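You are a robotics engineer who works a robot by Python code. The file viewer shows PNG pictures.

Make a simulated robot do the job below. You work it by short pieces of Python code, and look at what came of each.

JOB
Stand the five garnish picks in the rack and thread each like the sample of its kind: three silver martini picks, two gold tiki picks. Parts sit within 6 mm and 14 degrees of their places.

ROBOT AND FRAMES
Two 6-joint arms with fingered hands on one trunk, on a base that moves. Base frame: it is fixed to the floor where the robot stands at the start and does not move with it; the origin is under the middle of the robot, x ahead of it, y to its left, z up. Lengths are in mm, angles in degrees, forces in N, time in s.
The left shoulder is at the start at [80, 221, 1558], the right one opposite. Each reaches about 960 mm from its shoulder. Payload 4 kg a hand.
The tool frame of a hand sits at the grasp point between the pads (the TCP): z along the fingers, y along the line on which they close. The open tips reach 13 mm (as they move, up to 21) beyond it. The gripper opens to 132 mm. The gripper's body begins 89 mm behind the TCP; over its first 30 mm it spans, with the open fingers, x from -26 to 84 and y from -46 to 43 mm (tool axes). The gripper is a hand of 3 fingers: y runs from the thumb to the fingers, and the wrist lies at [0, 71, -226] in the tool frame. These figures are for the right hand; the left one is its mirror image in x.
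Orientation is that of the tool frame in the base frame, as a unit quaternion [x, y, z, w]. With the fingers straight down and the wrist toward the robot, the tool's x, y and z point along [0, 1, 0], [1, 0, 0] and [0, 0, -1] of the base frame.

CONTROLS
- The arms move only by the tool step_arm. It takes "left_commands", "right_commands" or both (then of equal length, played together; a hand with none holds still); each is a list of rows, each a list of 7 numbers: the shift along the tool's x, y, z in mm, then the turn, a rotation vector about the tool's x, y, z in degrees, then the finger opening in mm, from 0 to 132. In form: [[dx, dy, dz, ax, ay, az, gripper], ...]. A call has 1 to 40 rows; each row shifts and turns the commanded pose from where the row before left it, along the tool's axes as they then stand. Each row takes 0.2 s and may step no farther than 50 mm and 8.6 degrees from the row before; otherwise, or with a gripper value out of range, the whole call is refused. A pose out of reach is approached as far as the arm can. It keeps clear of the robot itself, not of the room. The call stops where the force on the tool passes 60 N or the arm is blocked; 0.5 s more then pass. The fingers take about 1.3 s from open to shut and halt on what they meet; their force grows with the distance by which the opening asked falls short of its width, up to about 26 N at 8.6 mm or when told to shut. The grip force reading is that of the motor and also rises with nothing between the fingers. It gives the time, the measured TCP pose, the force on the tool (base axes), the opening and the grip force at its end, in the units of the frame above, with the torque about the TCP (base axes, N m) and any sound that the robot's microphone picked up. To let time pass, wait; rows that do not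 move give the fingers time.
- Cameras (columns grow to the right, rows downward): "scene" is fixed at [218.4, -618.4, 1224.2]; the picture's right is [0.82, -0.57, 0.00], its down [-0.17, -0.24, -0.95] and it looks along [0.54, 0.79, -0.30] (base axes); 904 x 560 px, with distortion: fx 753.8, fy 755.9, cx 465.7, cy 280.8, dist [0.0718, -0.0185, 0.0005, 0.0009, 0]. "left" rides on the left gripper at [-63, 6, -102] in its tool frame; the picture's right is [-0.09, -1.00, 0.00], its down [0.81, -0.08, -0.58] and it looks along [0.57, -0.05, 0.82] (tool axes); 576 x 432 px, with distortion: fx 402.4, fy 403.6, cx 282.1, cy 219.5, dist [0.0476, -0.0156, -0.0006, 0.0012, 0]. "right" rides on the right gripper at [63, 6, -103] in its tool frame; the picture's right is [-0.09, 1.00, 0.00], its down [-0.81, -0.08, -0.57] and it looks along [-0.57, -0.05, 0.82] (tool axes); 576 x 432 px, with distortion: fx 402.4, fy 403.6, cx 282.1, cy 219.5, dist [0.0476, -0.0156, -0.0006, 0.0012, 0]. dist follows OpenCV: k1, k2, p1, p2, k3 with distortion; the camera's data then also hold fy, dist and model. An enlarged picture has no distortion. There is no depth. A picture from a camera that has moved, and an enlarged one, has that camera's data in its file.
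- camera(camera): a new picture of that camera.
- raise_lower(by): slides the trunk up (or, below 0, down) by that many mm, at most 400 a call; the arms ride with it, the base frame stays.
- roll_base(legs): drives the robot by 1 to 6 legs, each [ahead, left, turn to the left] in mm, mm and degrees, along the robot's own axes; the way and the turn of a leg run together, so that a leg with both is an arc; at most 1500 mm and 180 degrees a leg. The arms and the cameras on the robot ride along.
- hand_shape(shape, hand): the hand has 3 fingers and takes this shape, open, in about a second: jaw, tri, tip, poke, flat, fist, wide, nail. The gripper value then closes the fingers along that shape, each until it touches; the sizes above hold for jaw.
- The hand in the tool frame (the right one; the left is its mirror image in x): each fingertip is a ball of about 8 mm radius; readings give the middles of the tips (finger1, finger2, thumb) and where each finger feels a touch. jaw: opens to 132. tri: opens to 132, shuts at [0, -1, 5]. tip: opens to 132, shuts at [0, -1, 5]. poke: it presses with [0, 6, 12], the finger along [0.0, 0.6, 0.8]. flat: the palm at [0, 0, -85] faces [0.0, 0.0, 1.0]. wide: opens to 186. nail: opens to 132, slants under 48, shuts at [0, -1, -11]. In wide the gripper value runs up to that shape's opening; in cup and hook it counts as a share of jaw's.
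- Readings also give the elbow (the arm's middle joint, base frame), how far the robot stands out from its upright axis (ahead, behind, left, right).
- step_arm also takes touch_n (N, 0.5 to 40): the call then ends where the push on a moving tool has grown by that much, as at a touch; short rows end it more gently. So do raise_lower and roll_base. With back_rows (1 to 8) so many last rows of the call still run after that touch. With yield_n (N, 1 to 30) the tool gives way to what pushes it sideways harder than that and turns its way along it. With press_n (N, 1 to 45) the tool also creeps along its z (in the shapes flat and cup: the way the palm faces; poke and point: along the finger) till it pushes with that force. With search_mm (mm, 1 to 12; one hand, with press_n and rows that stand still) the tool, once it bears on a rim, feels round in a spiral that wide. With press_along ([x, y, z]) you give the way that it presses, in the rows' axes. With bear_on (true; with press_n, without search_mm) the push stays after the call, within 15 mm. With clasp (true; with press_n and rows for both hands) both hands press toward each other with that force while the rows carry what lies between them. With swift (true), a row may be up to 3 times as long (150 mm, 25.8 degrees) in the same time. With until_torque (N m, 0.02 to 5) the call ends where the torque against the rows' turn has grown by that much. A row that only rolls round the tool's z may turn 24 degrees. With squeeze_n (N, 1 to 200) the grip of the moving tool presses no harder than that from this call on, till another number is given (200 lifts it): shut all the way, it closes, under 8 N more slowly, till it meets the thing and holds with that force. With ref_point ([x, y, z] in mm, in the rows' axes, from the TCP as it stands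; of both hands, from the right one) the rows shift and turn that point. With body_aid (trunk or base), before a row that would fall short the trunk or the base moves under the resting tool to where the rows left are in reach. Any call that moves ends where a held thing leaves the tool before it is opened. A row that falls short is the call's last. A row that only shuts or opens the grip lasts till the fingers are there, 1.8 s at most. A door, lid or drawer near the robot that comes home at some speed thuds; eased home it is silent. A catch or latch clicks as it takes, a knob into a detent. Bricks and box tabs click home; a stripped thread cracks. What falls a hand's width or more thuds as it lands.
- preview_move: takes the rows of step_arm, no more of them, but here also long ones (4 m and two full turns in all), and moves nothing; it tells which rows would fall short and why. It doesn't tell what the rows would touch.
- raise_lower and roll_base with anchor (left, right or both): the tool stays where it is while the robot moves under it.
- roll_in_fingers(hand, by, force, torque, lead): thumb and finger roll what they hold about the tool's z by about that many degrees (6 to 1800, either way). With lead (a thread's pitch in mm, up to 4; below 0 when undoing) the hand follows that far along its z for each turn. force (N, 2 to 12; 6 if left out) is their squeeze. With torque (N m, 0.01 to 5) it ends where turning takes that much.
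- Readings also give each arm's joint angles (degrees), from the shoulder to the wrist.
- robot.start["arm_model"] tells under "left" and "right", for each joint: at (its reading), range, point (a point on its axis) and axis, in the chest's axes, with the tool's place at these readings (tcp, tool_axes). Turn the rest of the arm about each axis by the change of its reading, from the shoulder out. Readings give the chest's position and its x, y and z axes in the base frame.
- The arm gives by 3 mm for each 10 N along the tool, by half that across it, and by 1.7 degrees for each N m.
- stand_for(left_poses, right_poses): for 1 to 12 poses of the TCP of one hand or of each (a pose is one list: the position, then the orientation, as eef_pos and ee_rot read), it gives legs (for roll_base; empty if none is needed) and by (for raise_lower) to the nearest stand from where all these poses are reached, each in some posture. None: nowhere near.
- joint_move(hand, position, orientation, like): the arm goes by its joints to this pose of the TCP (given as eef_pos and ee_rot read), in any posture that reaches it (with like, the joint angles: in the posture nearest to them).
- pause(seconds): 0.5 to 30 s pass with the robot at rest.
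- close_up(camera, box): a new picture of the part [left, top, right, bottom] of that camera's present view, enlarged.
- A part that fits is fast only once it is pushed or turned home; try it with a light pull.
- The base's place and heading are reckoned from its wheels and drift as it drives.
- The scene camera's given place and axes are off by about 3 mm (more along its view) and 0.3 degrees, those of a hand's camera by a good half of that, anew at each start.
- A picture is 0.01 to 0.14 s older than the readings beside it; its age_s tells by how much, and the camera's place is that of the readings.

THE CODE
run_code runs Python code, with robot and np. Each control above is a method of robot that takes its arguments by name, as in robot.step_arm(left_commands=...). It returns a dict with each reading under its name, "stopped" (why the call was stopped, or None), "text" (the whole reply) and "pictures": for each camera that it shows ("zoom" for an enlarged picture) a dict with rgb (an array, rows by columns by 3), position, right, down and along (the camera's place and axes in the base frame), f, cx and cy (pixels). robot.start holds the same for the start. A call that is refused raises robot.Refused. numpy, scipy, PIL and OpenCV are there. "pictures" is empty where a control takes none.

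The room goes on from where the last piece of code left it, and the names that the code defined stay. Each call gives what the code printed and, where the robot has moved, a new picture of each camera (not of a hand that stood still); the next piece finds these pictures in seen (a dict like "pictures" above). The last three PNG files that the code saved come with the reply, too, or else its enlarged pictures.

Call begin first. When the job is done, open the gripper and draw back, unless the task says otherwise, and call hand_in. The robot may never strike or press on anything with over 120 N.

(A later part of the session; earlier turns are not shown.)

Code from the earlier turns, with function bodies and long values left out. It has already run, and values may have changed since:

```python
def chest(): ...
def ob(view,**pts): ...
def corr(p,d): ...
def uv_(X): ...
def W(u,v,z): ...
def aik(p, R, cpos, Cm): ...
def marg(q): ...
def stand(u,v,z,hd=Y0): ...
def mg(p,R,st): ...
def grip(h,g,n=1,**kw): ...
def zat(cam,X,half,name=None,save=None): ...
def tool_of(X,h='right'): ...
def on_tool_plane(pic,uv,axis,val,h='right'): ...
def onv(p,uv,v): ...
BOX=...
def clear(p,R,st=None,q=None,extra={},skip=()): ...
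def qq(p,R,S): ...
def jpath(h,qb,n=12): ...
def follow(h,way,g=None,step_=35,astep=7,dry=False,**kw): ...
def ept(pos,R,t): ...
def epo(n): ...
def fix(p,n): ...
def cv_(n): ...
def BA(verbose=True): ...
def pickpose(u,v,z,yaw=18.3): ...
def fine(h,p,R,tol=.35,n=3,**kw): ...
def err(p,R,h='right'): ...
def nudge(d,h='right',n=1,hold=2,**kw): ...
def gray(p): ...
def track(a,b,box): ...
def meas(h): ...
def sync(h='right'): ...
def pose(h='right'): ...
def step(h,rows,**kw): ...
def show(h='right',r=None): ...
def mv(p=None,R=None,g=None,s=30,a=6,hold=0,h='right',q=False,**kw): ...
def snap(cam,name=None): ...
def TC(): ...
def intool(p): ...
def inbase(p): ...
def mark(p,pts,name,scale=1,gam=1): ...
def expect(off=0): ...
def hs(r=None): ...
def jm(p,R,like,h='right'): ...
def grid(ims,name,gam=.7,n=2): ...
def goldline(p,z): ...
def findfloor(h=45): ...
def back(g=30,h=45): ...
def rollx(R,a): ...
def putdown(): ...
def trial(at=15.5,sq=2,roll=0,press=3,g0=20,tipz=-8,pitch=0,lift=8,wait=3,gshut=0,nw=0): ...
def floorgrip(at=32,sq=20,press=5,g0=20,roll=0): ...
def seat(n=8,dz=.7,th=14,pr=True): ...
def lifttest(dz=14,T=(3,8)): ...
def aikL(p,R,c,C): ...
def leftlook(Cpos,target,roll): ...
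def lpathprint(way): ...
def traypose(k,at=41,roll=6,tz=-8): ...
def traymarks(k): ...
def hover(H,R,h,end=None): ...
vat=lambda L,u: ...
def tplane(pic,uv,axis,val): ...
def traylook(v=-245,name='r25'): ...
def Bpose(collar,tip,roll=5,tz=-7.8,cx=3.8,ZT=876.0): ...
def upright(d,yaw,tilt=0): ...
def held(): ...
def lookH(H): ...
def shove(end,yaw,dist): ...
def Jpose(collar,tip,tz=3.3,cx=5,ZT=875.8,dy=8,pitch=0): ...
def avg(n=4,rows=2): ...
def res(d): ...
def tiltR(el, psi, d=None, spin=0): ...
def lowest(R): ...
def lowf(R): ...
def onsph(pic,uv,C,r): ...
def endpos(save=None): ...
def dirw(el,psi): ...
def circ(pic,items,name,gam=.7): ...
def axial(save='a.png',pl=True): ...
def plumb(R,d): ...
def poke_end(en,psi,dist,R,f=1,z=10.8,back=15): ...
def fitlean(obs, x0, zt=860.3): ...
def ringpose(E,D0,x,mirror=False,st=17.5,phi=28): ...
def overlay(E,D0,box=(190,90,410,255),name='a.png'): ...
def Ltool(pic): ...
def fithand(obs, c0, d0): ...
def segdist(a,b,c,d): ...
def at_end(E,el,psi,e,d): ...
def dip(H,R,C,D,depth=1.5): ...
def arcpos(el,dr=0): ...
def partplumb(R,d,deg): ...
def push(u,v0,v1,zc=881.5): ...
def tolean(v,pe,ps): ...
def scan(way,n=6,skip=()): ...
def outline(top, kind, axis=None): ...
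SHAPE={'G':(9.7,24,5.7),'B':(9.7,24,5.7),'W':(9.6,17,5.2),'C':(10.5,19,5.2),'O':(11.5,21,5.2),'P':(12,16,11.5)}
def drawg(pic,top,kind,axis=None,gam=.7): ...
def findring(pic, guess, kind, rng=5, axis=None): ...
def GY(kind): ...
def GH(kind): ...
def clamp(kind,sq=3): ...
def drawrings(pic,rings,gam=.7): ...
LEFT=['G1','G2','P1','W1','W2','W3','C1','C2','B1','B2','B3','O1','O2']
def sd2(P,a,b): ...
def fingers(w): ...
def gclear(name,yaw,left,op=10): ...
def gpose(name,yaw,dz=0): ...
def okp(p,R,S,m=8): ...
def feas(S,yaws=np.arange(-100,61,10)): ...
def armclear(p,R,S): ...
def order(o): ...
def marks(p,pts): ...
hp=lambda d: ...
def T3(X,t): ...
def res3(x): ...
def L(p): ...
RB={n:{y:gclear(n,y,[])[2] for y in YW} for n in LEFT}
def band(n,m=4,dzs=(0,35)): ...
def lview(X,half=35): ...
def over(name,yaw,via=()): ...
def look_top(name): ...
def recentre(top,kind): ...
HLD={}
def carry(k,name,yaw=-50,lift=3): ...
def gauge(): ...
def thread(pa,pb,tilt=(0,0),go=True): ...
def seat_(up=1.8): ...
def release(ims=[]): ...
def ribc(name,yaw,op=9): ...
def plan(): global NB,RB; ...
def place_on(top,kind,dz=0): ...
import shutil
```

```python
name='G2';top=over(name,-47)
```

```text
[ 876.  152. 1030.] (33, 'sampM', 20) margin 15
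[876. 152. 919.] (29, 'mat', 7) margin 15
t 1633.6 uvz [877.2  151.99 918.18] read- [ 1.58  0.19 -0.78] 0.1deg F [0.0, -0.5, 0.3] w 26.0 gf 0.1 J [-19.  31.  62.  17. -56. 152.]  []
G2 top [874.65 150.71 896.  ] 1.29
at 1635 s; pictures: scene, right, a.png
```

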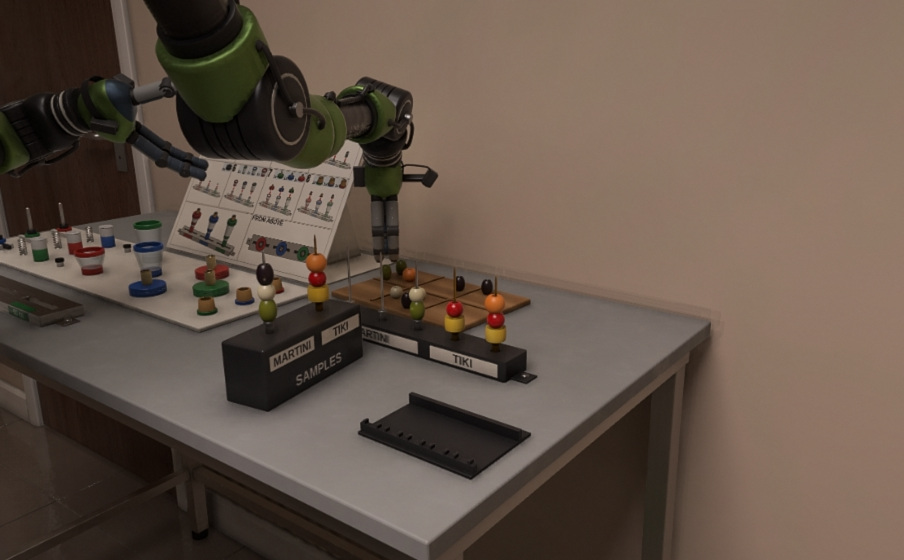

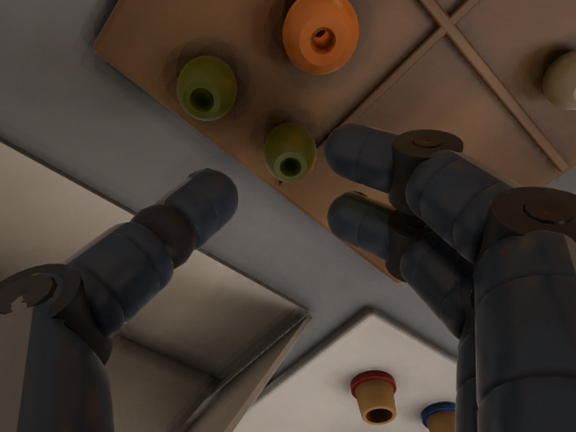

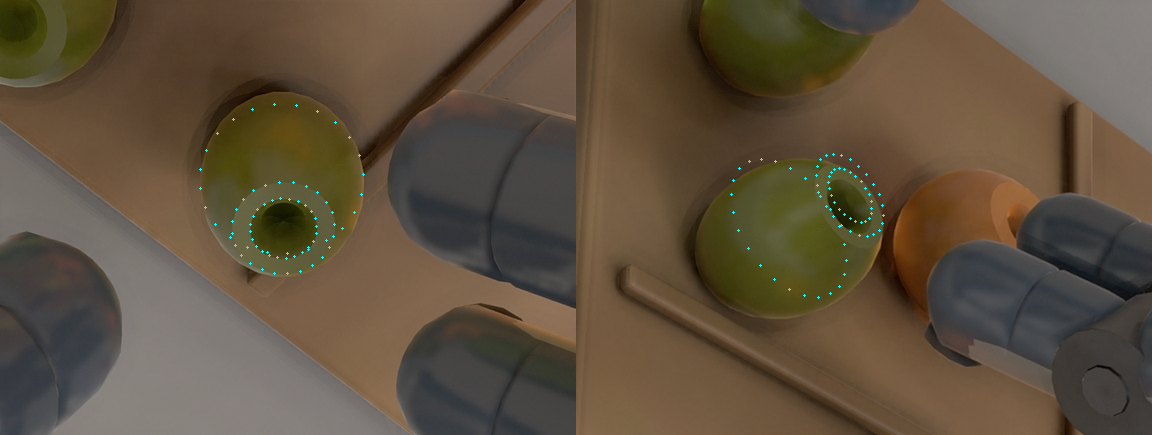

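```python
t2=place_on(top,'G',.6);show()
if t2 is not None: print(clamp('G'))
```

```text
recentre [-1.1 -0.5 -0. ] 1.21
recentre [-0.5 -0.5 -0. ] 1.15
t 1639.7 uvz [876.32 153.27 887.4 ] read- [ 0.66 -1.1  -0.1 ] 0.2deg F [0.31, 0.24, 0.35] w 26.0 gf 0.1 J [-19.  31.  56.  18. -51. 150.]  []
w 10.3 gf 3.1 tips [[12.8, 12.1, 5.5], [-12.0, 15.0, 6.1], [-0.5, -14.0, 4.4]] touch [[4.9, 8.7, 5.8], [-9.7, 9.2, 6.2], [-1.9, -7.3, 4.5]] F [-0.08, -0.14, 0.27] 
w 10.3 gf 3.0 tips [[12.8, 12.1, 5.5], [-12.0, 15.0, 6.1], [-0.5, -14.0, 4.4]] touch [[5.5, 9.7, 6.4], [-9.5, 9.7, 5.7], [-0.2, -7.1, 5.6]] F [0.35, -0.01, -0.19] 
w 10.6 gf 3.6 tips [[12.8, 12.1, 5.5], [-12.0, 15.0, 6.1], [-0.5, -14.0, 4.4]] touch [[5.0, 8.8, 6.0], [-9.2, 9.1, 4.8], [-0.4, -7.4, 5.1]] F [0.08, 0.03, -0.04] 
True
at 1645 s; pictures: scene, right, a.png
```

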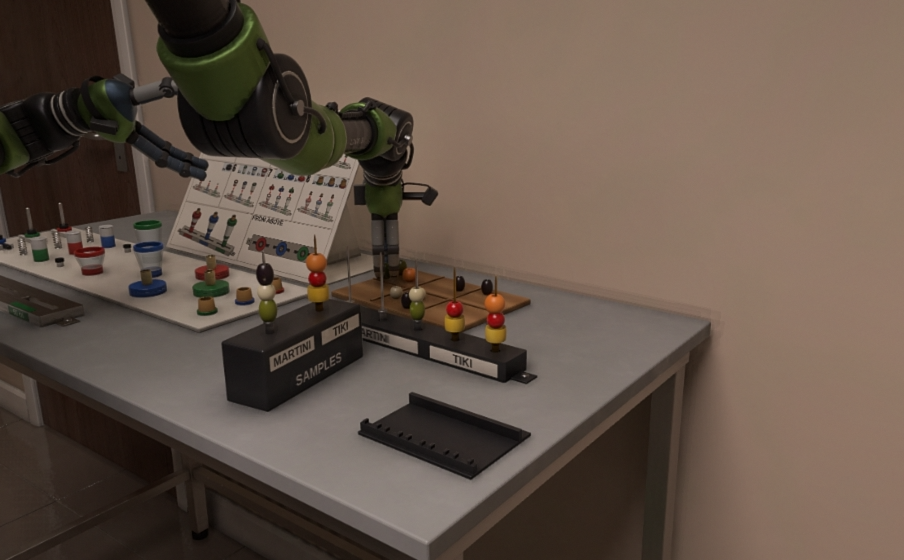

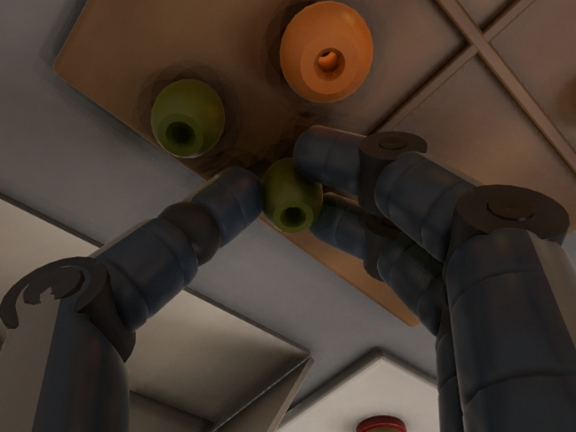

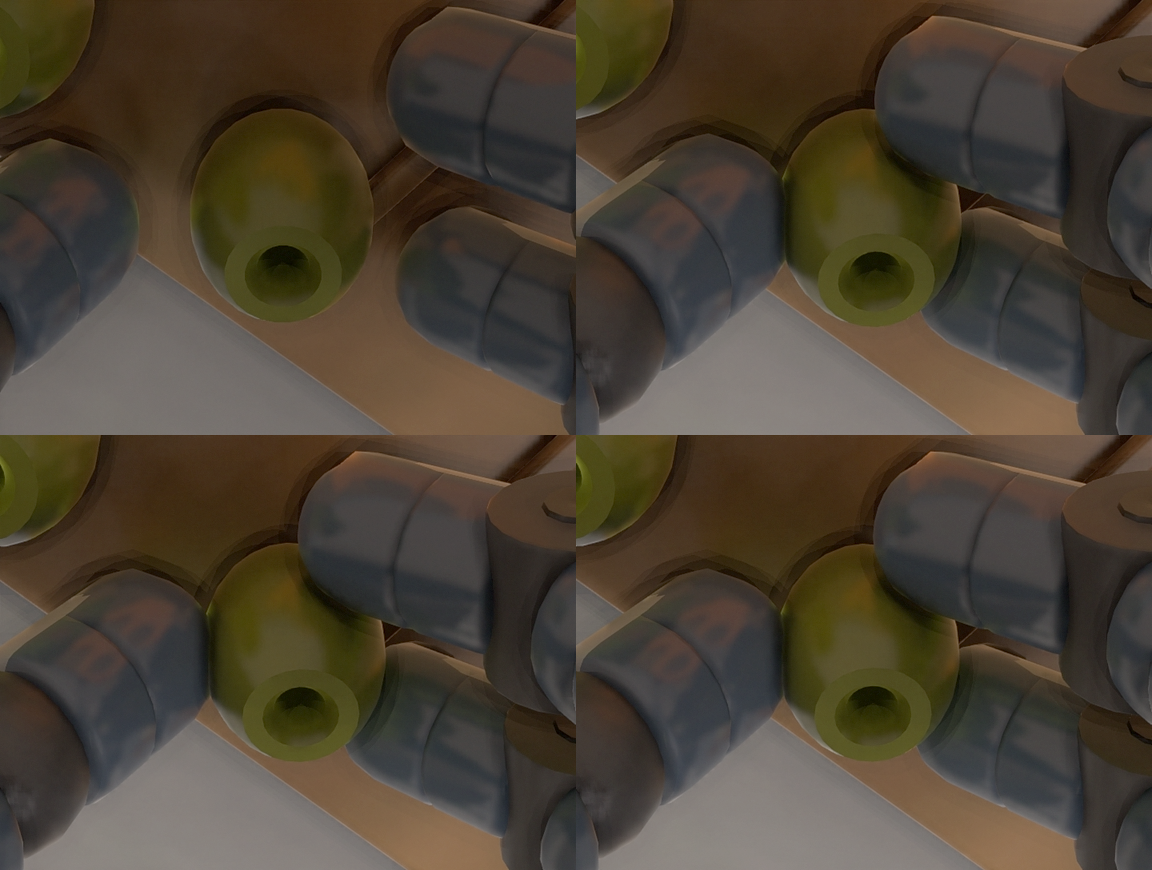

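```python
carry(2,'G2',yaw=-52)
```

```text
in tool [-0.3  2.8 -8.8] 1.14
[876. 153. 945.] (20, 'mat', 7) margin 18
[ 876.  153. 1029.] (36, 'poster', 12) margin 9
[ 703.   -6. 1029.] (33, 'sampM', 20) margin 10
t 1652.2 uvz [ 703.24   -5.46 1029.61] read- [-0.16  0.06  0.59] 0.1deg F [0.0, 0.1, 1.2] w 10.6 gf 2.8 J [ -6.   2. 122.  19. -88. 155.]  []
w 10.6 gf 2.9 tips [[12.8, 12.1, 5.5], [-12.6, 14.3, 5.5], [-0.5, -14.0, 4.4]] touch [[6.2, 8.8, 5.6], [-8.4, 8.6, 5.5], [0.6, -7.1, 4.8]] F [0.12, -0.32, -0.17] 
ring px [292.4 319.1] tip px [285.2 123.7]
ring px [446. 189.] tip px [118.  240.4]
top in tool [-0.8  3.8 -6.9] [1.4 1.4] 1.28 1.14
at 1653 s; pictures: scene, right, a.png
```

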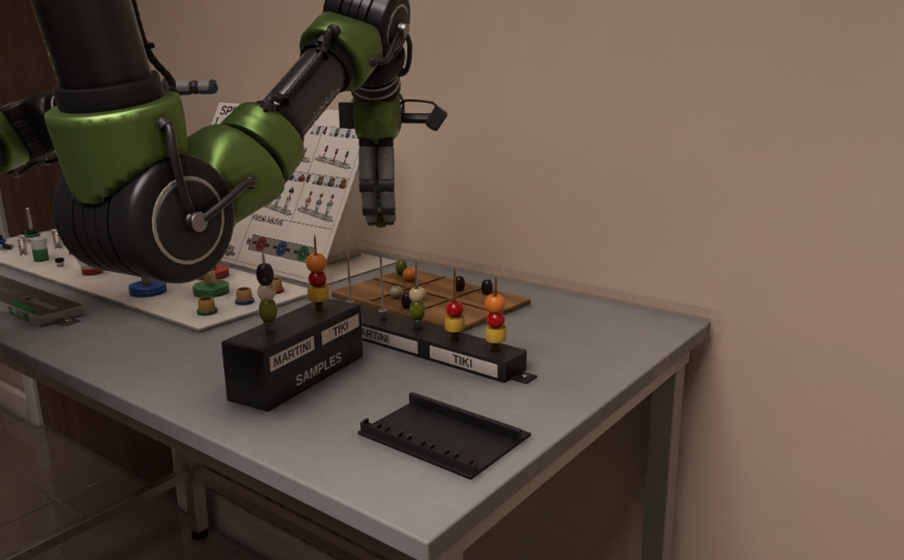

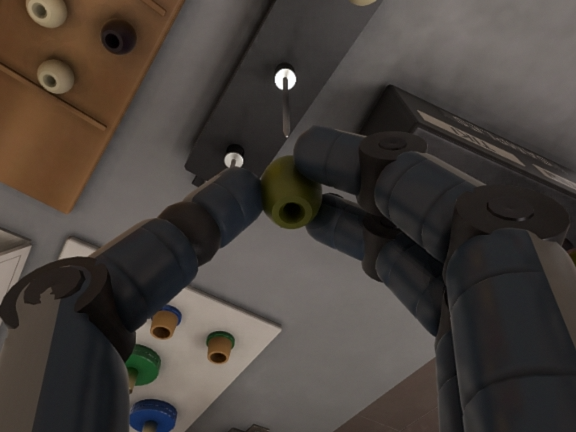

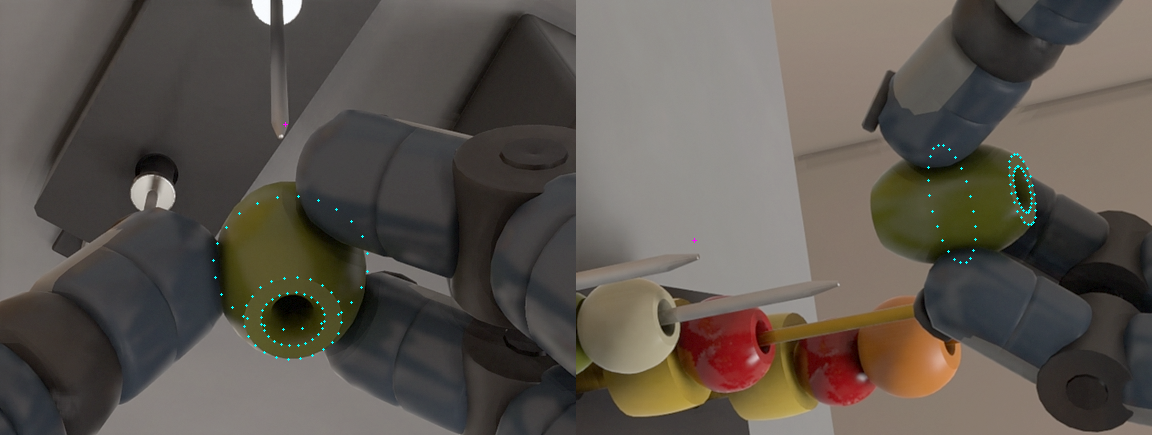

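```python
thread((281,136),(123,257))
```

```text
point [699.1  -5.3 978.9] [1.4 1.4] shift [ -0.6   1.8 -57.6] gap 33.6
w 10.6 gf 2.8 tips [[12.8, 12.1, 5.5], [-12.6, 14.3, 5.5], [-0.5, -14.0, 4.4]] touch [[6.5, 8.1, 6.1], [-7.8, 9.1, 6.1], [1.0, -7.0, 5.0]] F [0.41, -0.06, -0.23] 
w 10.6 gf 2.9 tips [[12.8, 12.1, 5.5], [-12.6, 14.3, 5.5], [-0.5, -14.0, 4.4]] touch [[6.5, 7.8, 6.0], [-8.1, 9.3, 6.0], [1.0, -7.7, 4.7]] F [-0.08, -0.08, -0.31] 
t 1659.9 uvz [702.41  -3.68 963.21] read- [1.15 0.33 0.29] 0.1deg F [-0.08, -0.08, -0.31] w 10.6 gf 2.9 J [ -6.  -2. 114.  19. -77. 151.]  []
at 1660 s; pictures: scene, right, a.png
```

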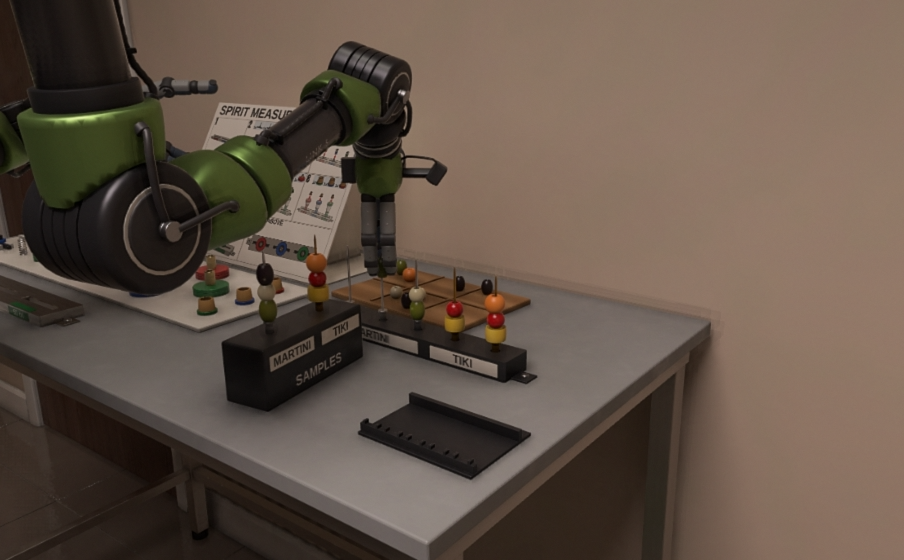

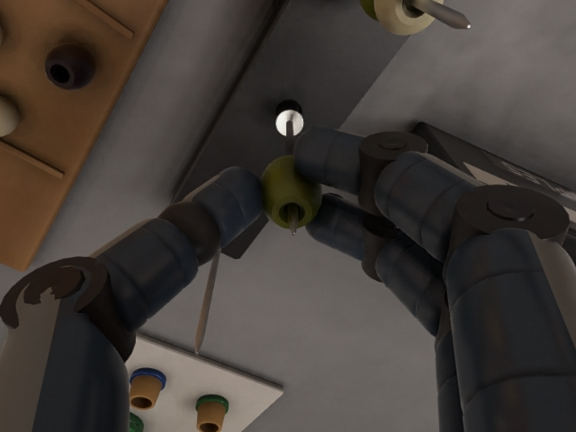

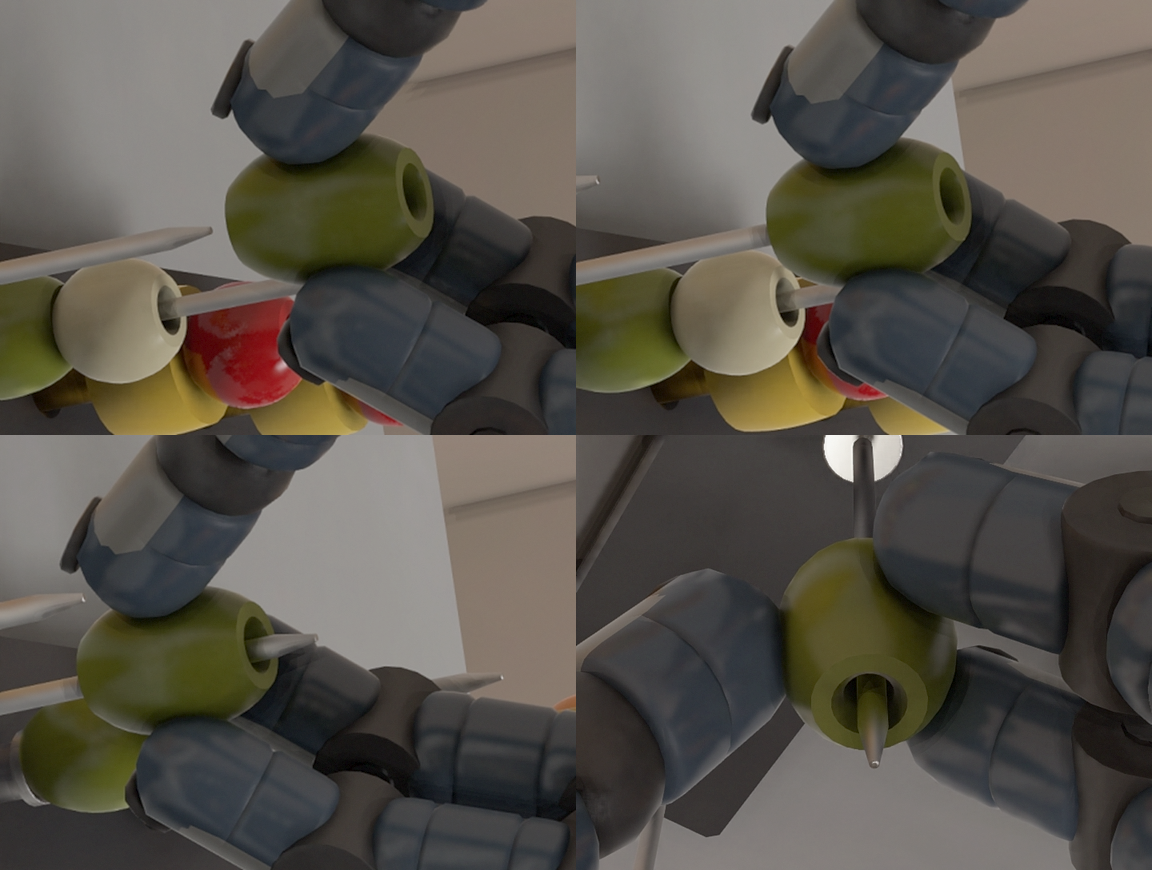

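```python
P,R=pose();S=chest();p=np.array([P[0],P[1],918]);q=aik(p,R,*S)[0]
cl={b:clear(p,R,S,q,skip=[x for x in BOX if x!=b]) for b in ('block','sampT','sampM','pick1','pick3','st3')};print(cl)
if min(c[0] for c in cl.values())>=8 and seat_():
    shutil.copy('a.png','b.png');name='W3';print([(y,np.round(gclear(name,y,LEFT)[0],1),gclear(name,y,LEFT)[1]) for y in range(-60,1,10)])
```

```text
{'block': (26, 'block', 3), 'sampT': (38, 'sampT', 12), 'sampM': (43, 'sampM', 18), 'pick1': (30, 'pick1', 8), 'pick3': (21, 'pick3', 2), 'st3': (12, 'st3', 0)}
[702.  -4. 920.] (12, 'st3', 0) margin 21
w 10.6 gf 2.8 tips [[12.8, 12.1, 5.5], [-12.6, 14.3, 5.5], [-0.5, -14.0, 4.4]] touch [[5.7, 8.0, 5.9], [-8.3, 9.3, 5.8], [0.5, -7.5, 4.5]] F [0.06, -0.05, -0.28] 
w 22.5 gf 0.0 tips [[12.4, 18.6, 4.7], [-11.9, 20.1, 5.9], [-0.5, -21.3, 4.1]] touch None F [-0.15, 0.09, 0.11] 
t 1667.1 uvz [ 702.15   -3.41 1030.6 ] read- [-0.23  0.19  0.9 ] 0.0deg F [-0.27, -0.26, 0.64] w 22.5 gf 0.0 J [ -6.   2. 122.  19. -88. 155.]  []
{1: 0, 2: 24, 3: 40.0, 4: 33.8, 5: 53.8} ['G1', 'W2', 'W3', 'B1', 'B2', 'B3', 'O1']
[(-60, np.float64(-9.3), 'B3'), (-50, np.float64(-8.8), 'B3'), (-40, np.float64(-5.7), 'B3'), (-30, np.float64(-1.0), 'B3'), (-20, np.float64(3.0), 'B3'), (-10, np.float64(3.1), 'W2'), (0, np.float64(-0.5), 'W2')]
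at 1667 s; pictures: scene, right, a.png, b.png
```

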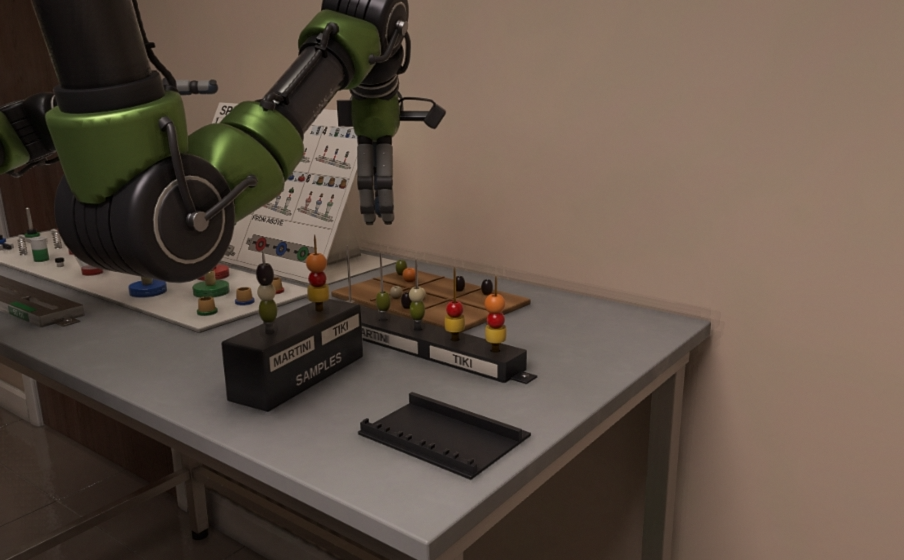

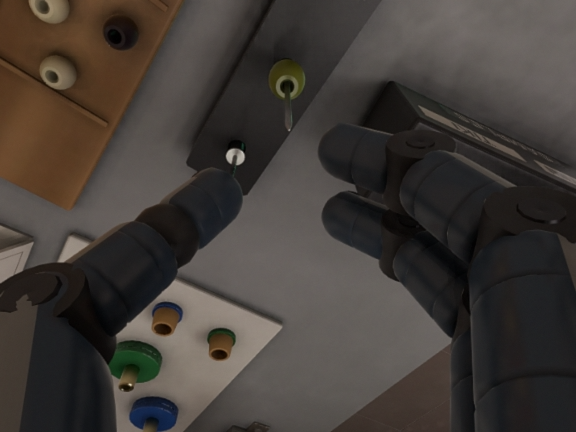

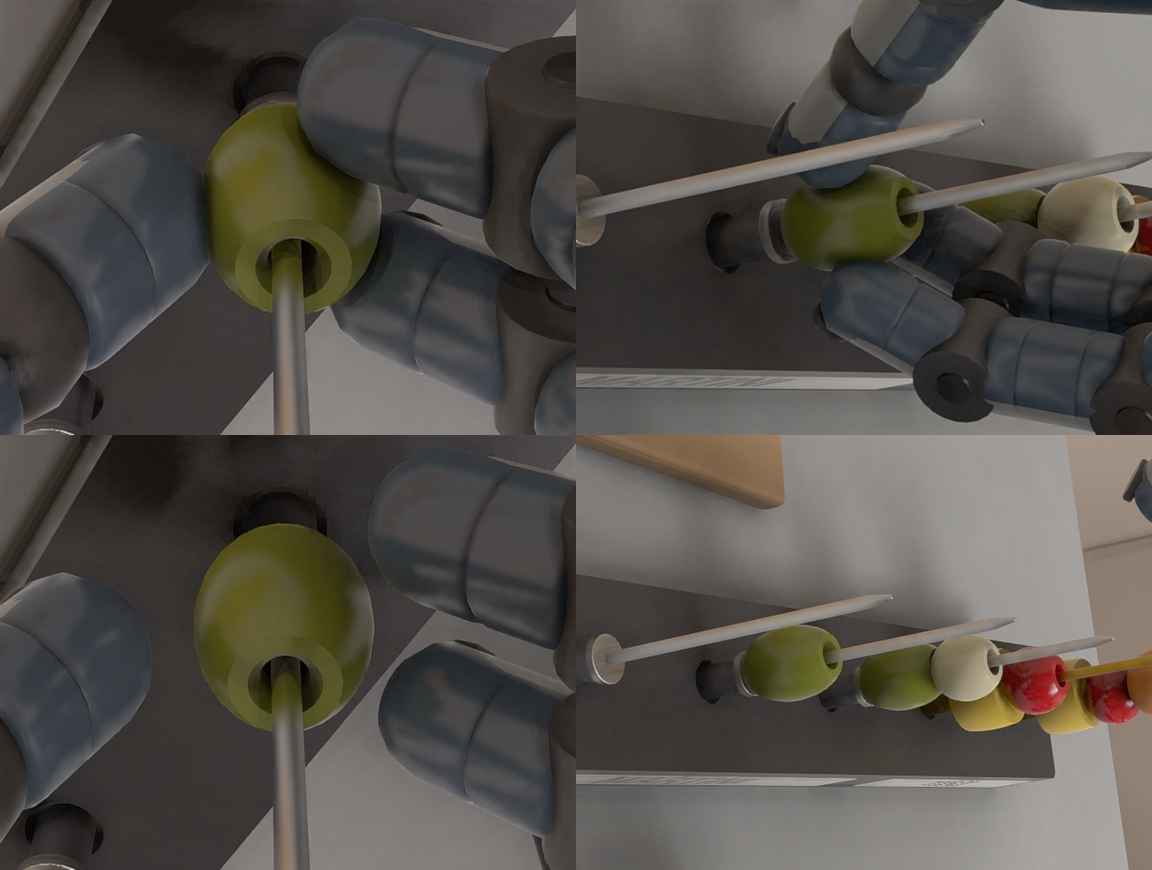

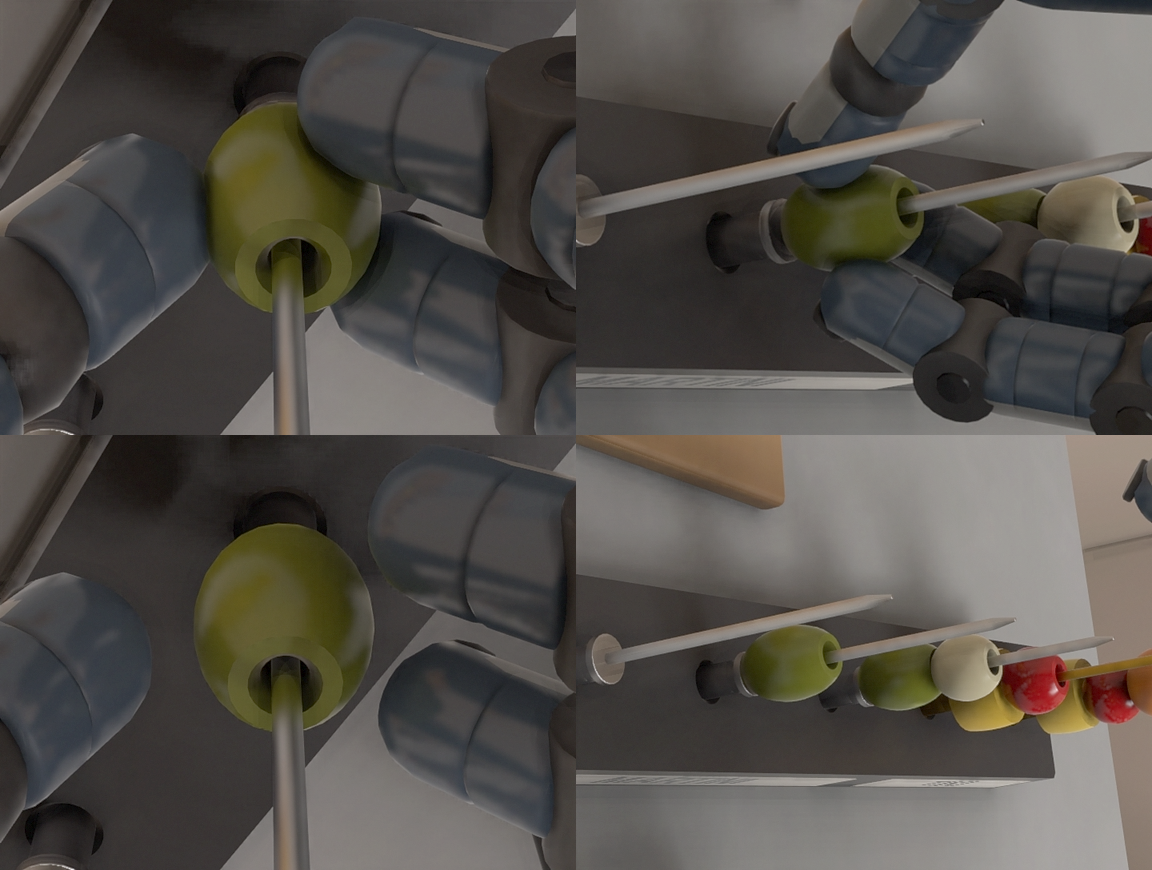

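```python
name='B3';top=over(name,-3)
```

```text
[ 789.   31. 1031.] (36, 'sampM', 20) margin 11
[789.  31. 918.] (36, 'sampM', 20) margin 13
t 1670.9 uvz [788.95  31.13 917.78] read- [ 0.5  -0.31  0.12] 0.2deg F [0.3, -0.2, -0.4] w 23.3 gf 0.1 J [ -5.  18.  81.  39. -91. 103.]  []
B3 top [788.62  32.34 894.  ] 1.49
at 1672 s; pictures: scene, right, a.png
```

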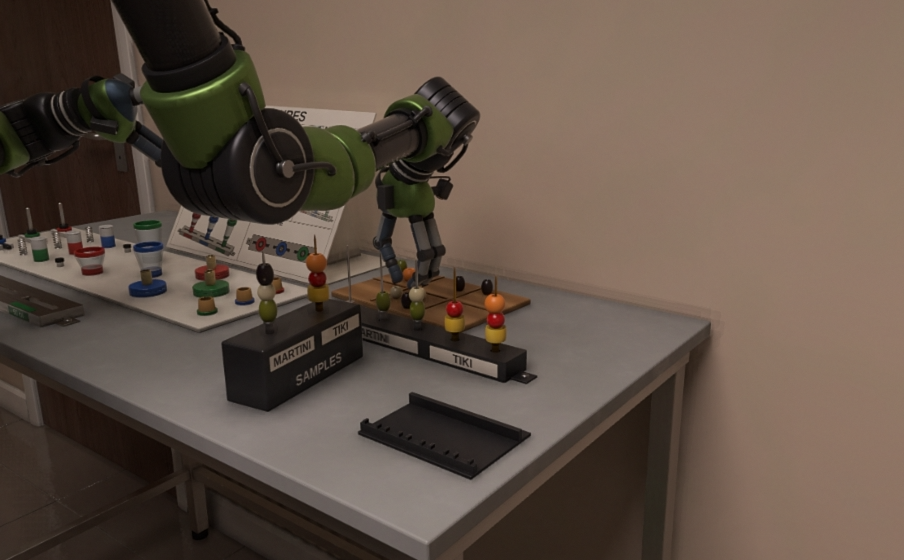

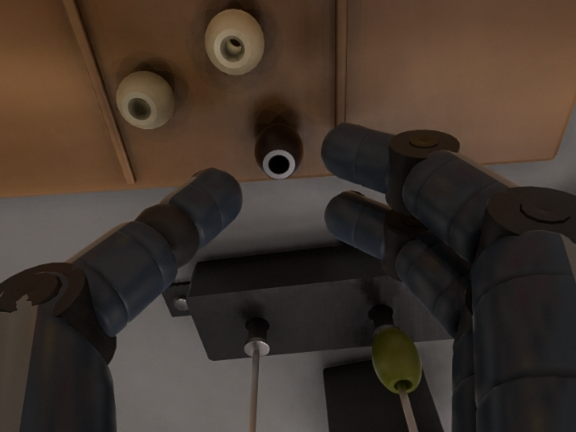

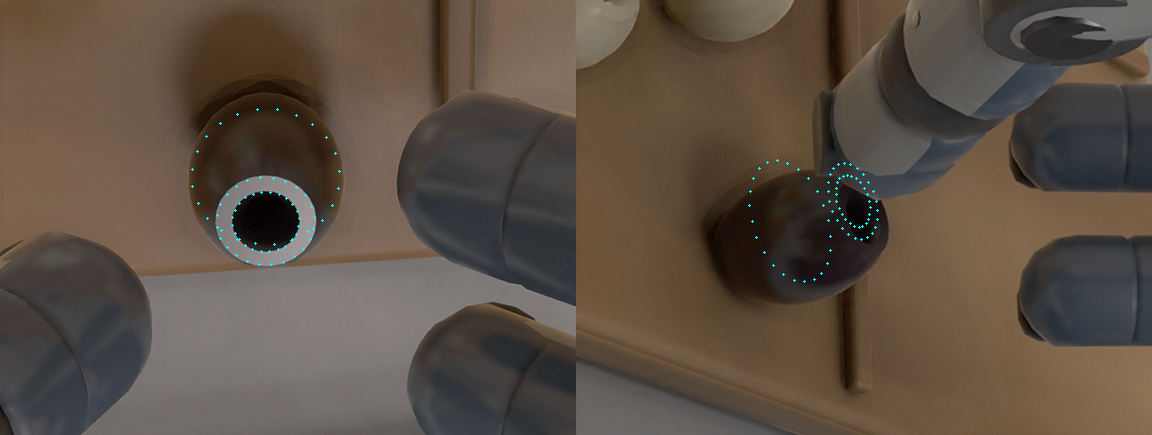

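```python
SHAPE['B']=(9.0,22.4,5.5)
t2=place_on(top,'B',2.0);show()
if t2 is not None: print(clamp('B'))
```

```text
recentre [0.8 0.2 0. ] 1.46
recentre [-0.3  0.6  0. ] 1.39
t 1676.8 uvz [788.98  33.12 887.66] read- [-0.9  -0.15 -0.56] 0.2deg F [-0.2, 0.19, -0.06] w 23.3 gf 0.0 J [ -5.  18.  76.  39. -87. 100.]  []
w 9.0 gf 2.6 tips [[12.3, 12.4, 4.7], [-11.4, 13.3, 5.4], [-0.1, -12.3, 3.6]] touch [[7.0, 9.1, 5.7], [-6.4, 8.8, 6.4], [0.2, -5.1, 5.1]] F [0.09, 0.11, 0.38] 
w 9.0 gf 3.1 tips [[12.3, 12.4, 4.7], [-11.4, 13.3, 5.4], [-0.1, -12.3, 3.6]] touch [[6.7, 8.7, 6.1], [-7.1, 8.8, 6.3], [0.3, -4.3, 4.7]] F [0.22, 0.16, 0.01] 
w 9.0 gf 3.5 tips [[12.3, 12.4, 4.7], [-11.4, 13.3, 5.4], [-0.1, -12.3, 3.6]] touch [[6.8, 9.3, 7.0], [-7.2, 8.6, 5.9], [0.0, -5.2, 4.7]] F [0.06, -0.02, -0.1] 
True
at 1682 s; pictures: scene, right, a.png
```

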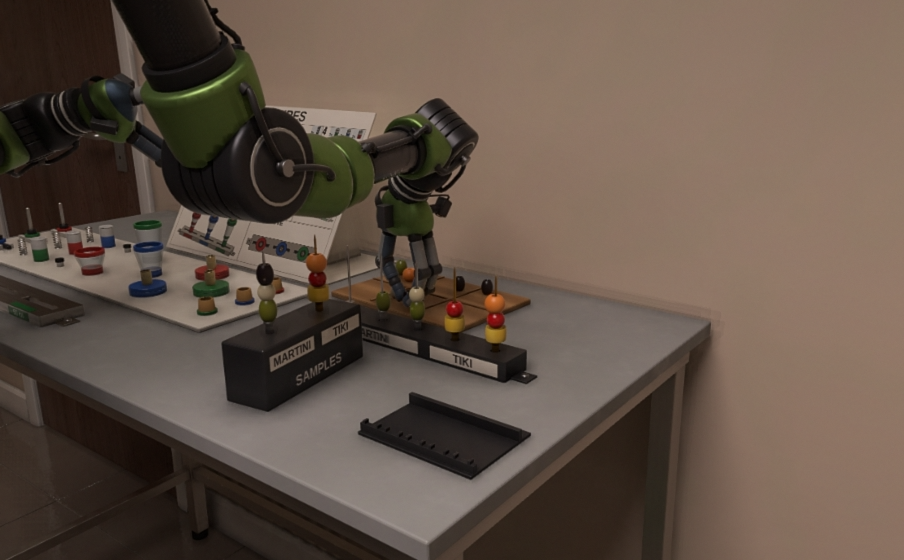

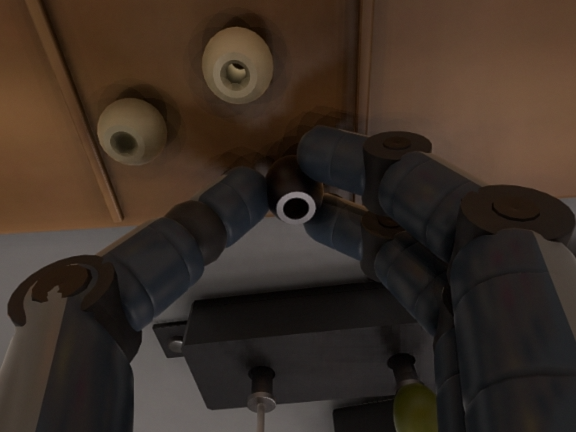

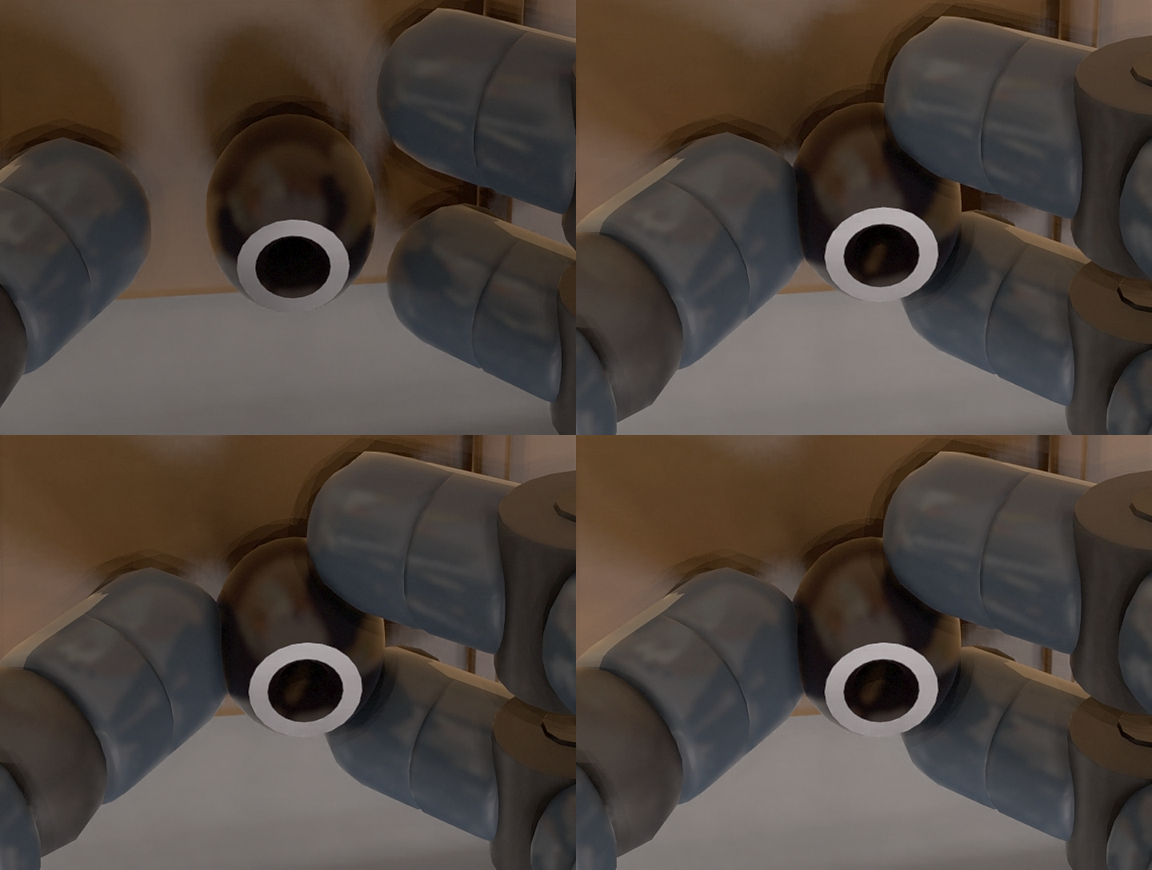

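```python
carry(3,'B3',yaw=-52)
```

```text
in tool [ 1.3  3.8 -6.7] 1.45
[789.  33. 946.] (30, 'board', 1) margin 21
[ 789.   33. 1031.] (36, 'sampM', 20) margin 15
[ 700.  -62. 1031.] (43, 'sampM', 20) margin 16
t 1689.4 uvz [ 700.45  -61.44 1031.18] read- [1.04 0.52 0.92] 0.3deg F [-0.6, -0.2, -0.3] w 8.4 gf 2.7 J [  3.   2. 122.  24. -92. 148.]  []
w 8.4 gf 3.1 tips [[12.3, 12.4, 4.7], [-12.7, 12.8, 6.3], [-0.1, -12.3, 3.6]] touch [[7.4, 7.8, 6.9], [-7.2, 7.8, 6.6], [-0.8, -5.0, 4.7]] F [0.04, -0.34, -0.41] 
ring px [301.8 308.8] tip px [294.1 112.9]
ring px [456.  185.8] tip px [117.5 238.8]
top in tool [ 0.4  4.9 -6.7] [1.3 1.3] 1.3 1.07
at 1690 s; pictures: scene, right, a.png
```

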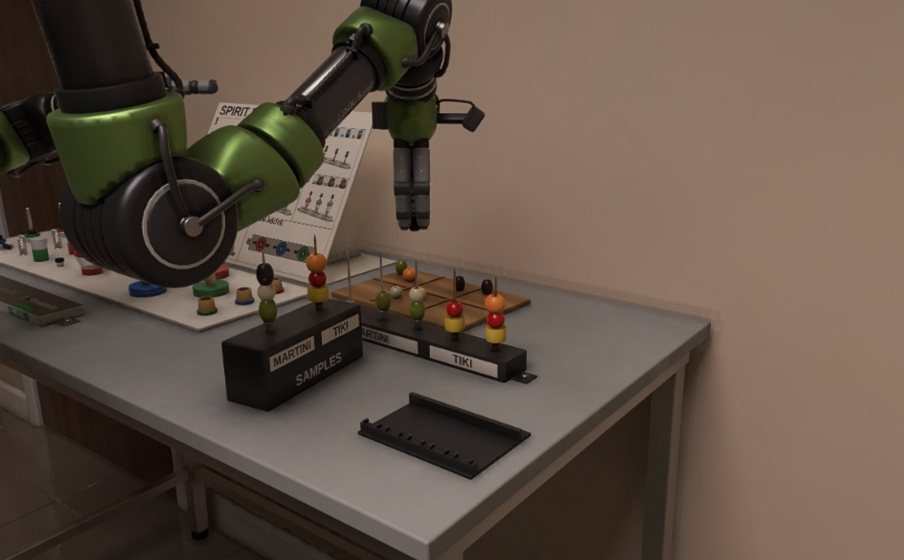

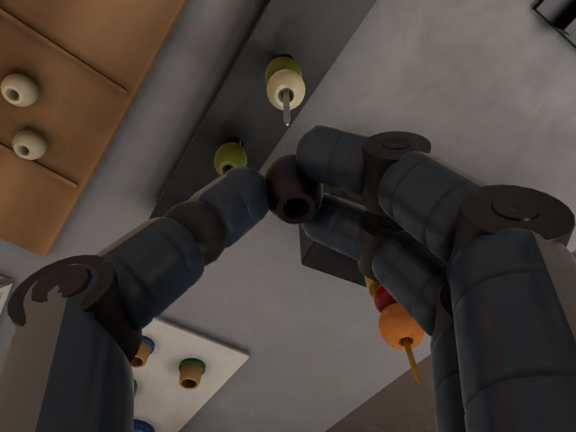

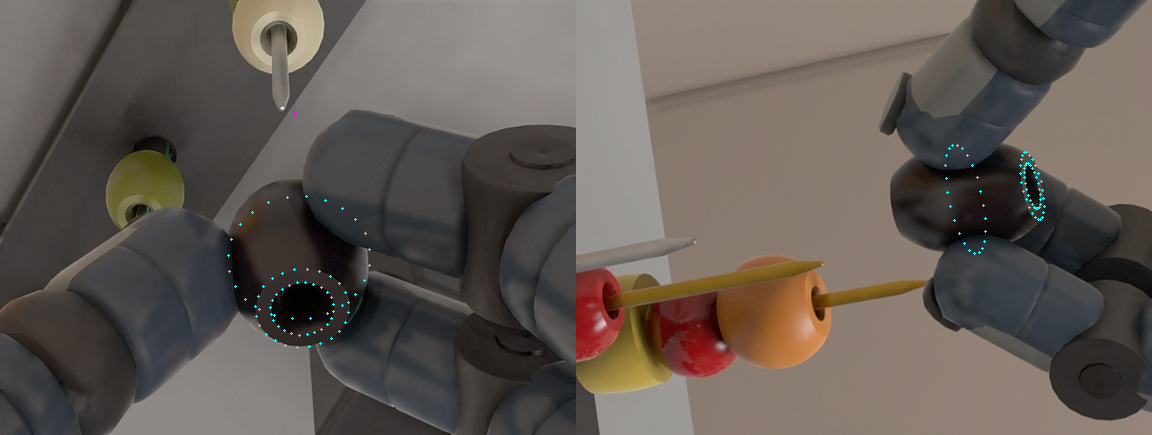

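```python
thread((282,108),(119,242))
```

```text
point [698.4 -64.9 978.8] [1.4 1.4] shift [  1.5  -0.2 -59.1] gap 36.7
w 8.4 gf 2.8 tips [[12.3, 12.4, 4.7], [-12.7, 12.8, 6.3], [-0.1, -12.3, 3.6]] touch [[7.1, 8.7, 5.4], [-6.5, 7.7, 5.5], [0.1, -4.4, 4.9]] F [0.17, -0.12, 0.01] 
w 8.4 gf 3.5 tips [[12.3, 12.4, 4.7], [-12.7, 12.8, 6.3], [-0.1, -12.3, 3.6]] touch [[6.7, 7.3, 5.8], [-6.6, 8.3, 6.4], [0.5, -5.4, 4.8]] F [0.12, 0.15, -0.27] 
t 1697.7 uvz [701.91 -61.67 962.71] read- [-1.18 -0.26 -0.61] 0.1deg F [0.12, 0.15, -0.27] w 8.4 gf 3.5 J [  3.  -2. 114.  25. -81. 143.]  []
at 1698 s; pictures: scene, right, a.png
```

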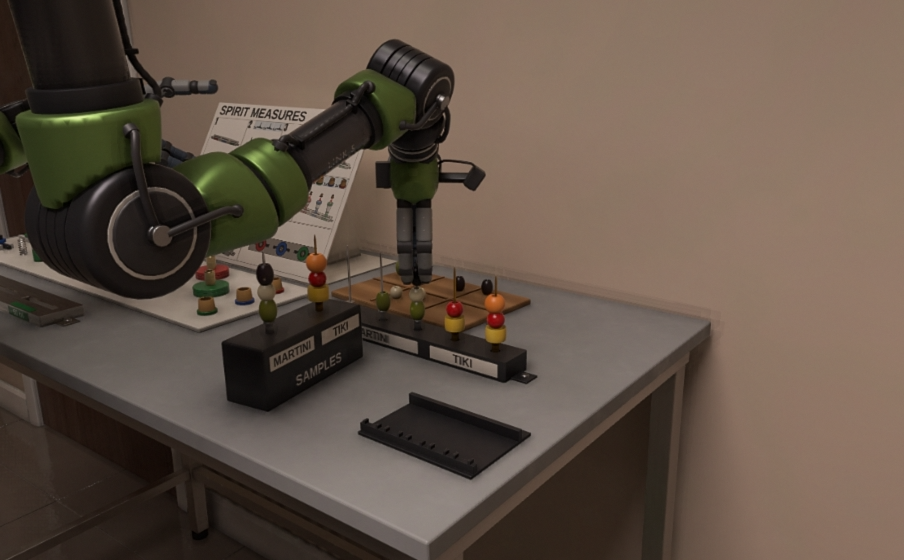

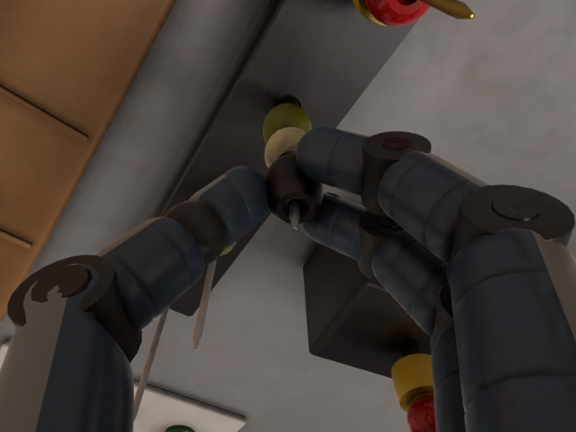

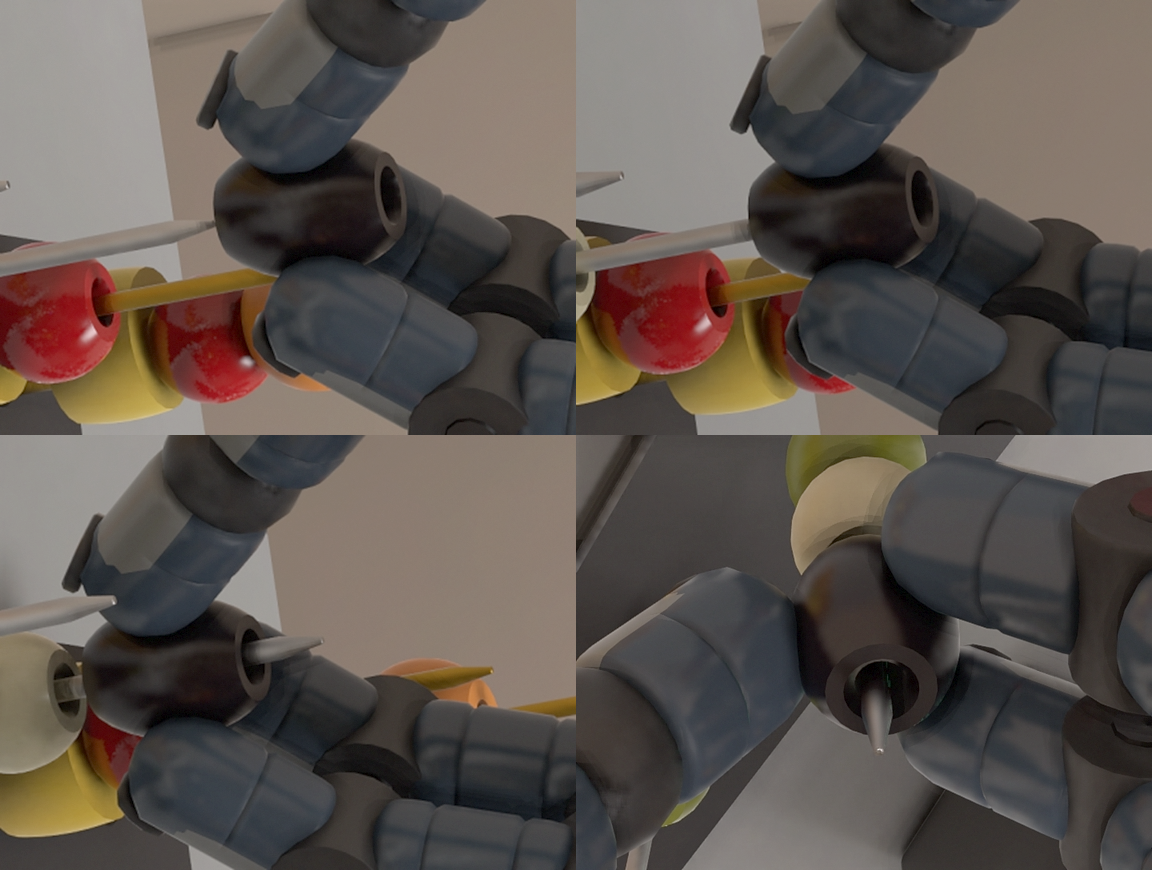

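```python
if seat_():
    shutil.copy('a.png','b.png');name='W3';print([(y,np.round(gclear(name,y,LEFT)[0],1),gclear(name,y,LEFT)[1]) for y in range(-60,1,10)]);top=over(name,-45)
```

```text
[702. -62. 958.] (22, 'st3', 0) margin 29
w 8.4 gf 2.8 tips [[12.3, 12.4, 4.7], [-12.7, 12.8, 6.3], [-0.1, -12.3, 3.6]] touch [[7.1, 8.3, 5.9], [-7.1, 8.0, 6.1], [-0.2, -5.2, 5.8]] F [-0.08, -0.21, 0.15] 
w 20.8 gf 0.0 tips [[12.5, 18.8, 4.7], [-11.6, 18.4, 6.2], [0.5, -18.3, 3.9]] touch None F [-0.29, 0.08, 0.05] 
t 1703.0 uvz [ 701.42  -61.54 1030.52] read- [-0.5   0.17  0.78] 0.1deg F [-0.06, 0.5, 0.35] w 20.8 gf 0.0 J [  3.   2. 122.  24. -91. 148.]  []
{1: 0, 2: 24, 3: 62.4, 4: 33.8, 5: 53.8} ['G1', 'W2', 'W3', 'B1', 'B2', 'O1']
[(-60, np.float64(16.2), 'W2'), (-50, np.float64(18.7), 'W2'), (-40, np.float64(14.8), 'W2'), (-30, np.float64(10.8), 'W2'), (-20, np.float64(6.9), 'W2'), (-10, np.float64(3.1), 'W2'), (0, np.float64(-0.5), 'W2')]
[ 828.   39. 1031.] (35, 'sampM', 20) margin 23
[828.  39. 918.] (33, 'sampM', 19) margin 24
t 1706.7 uvz [827.56  39.22 917.82] read- [ 0.04 -0.2   0.48] 0.3deg F [-0.1, 0.1, -0.4] w 25.6 gf 0.1 J [ -8.  18.  82.  24. -67. 142.]  []
W3 top [826.29  38.7  888.5 ] 0.84
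at 1708 s; pictures: scene, right, b.png, a.png
```

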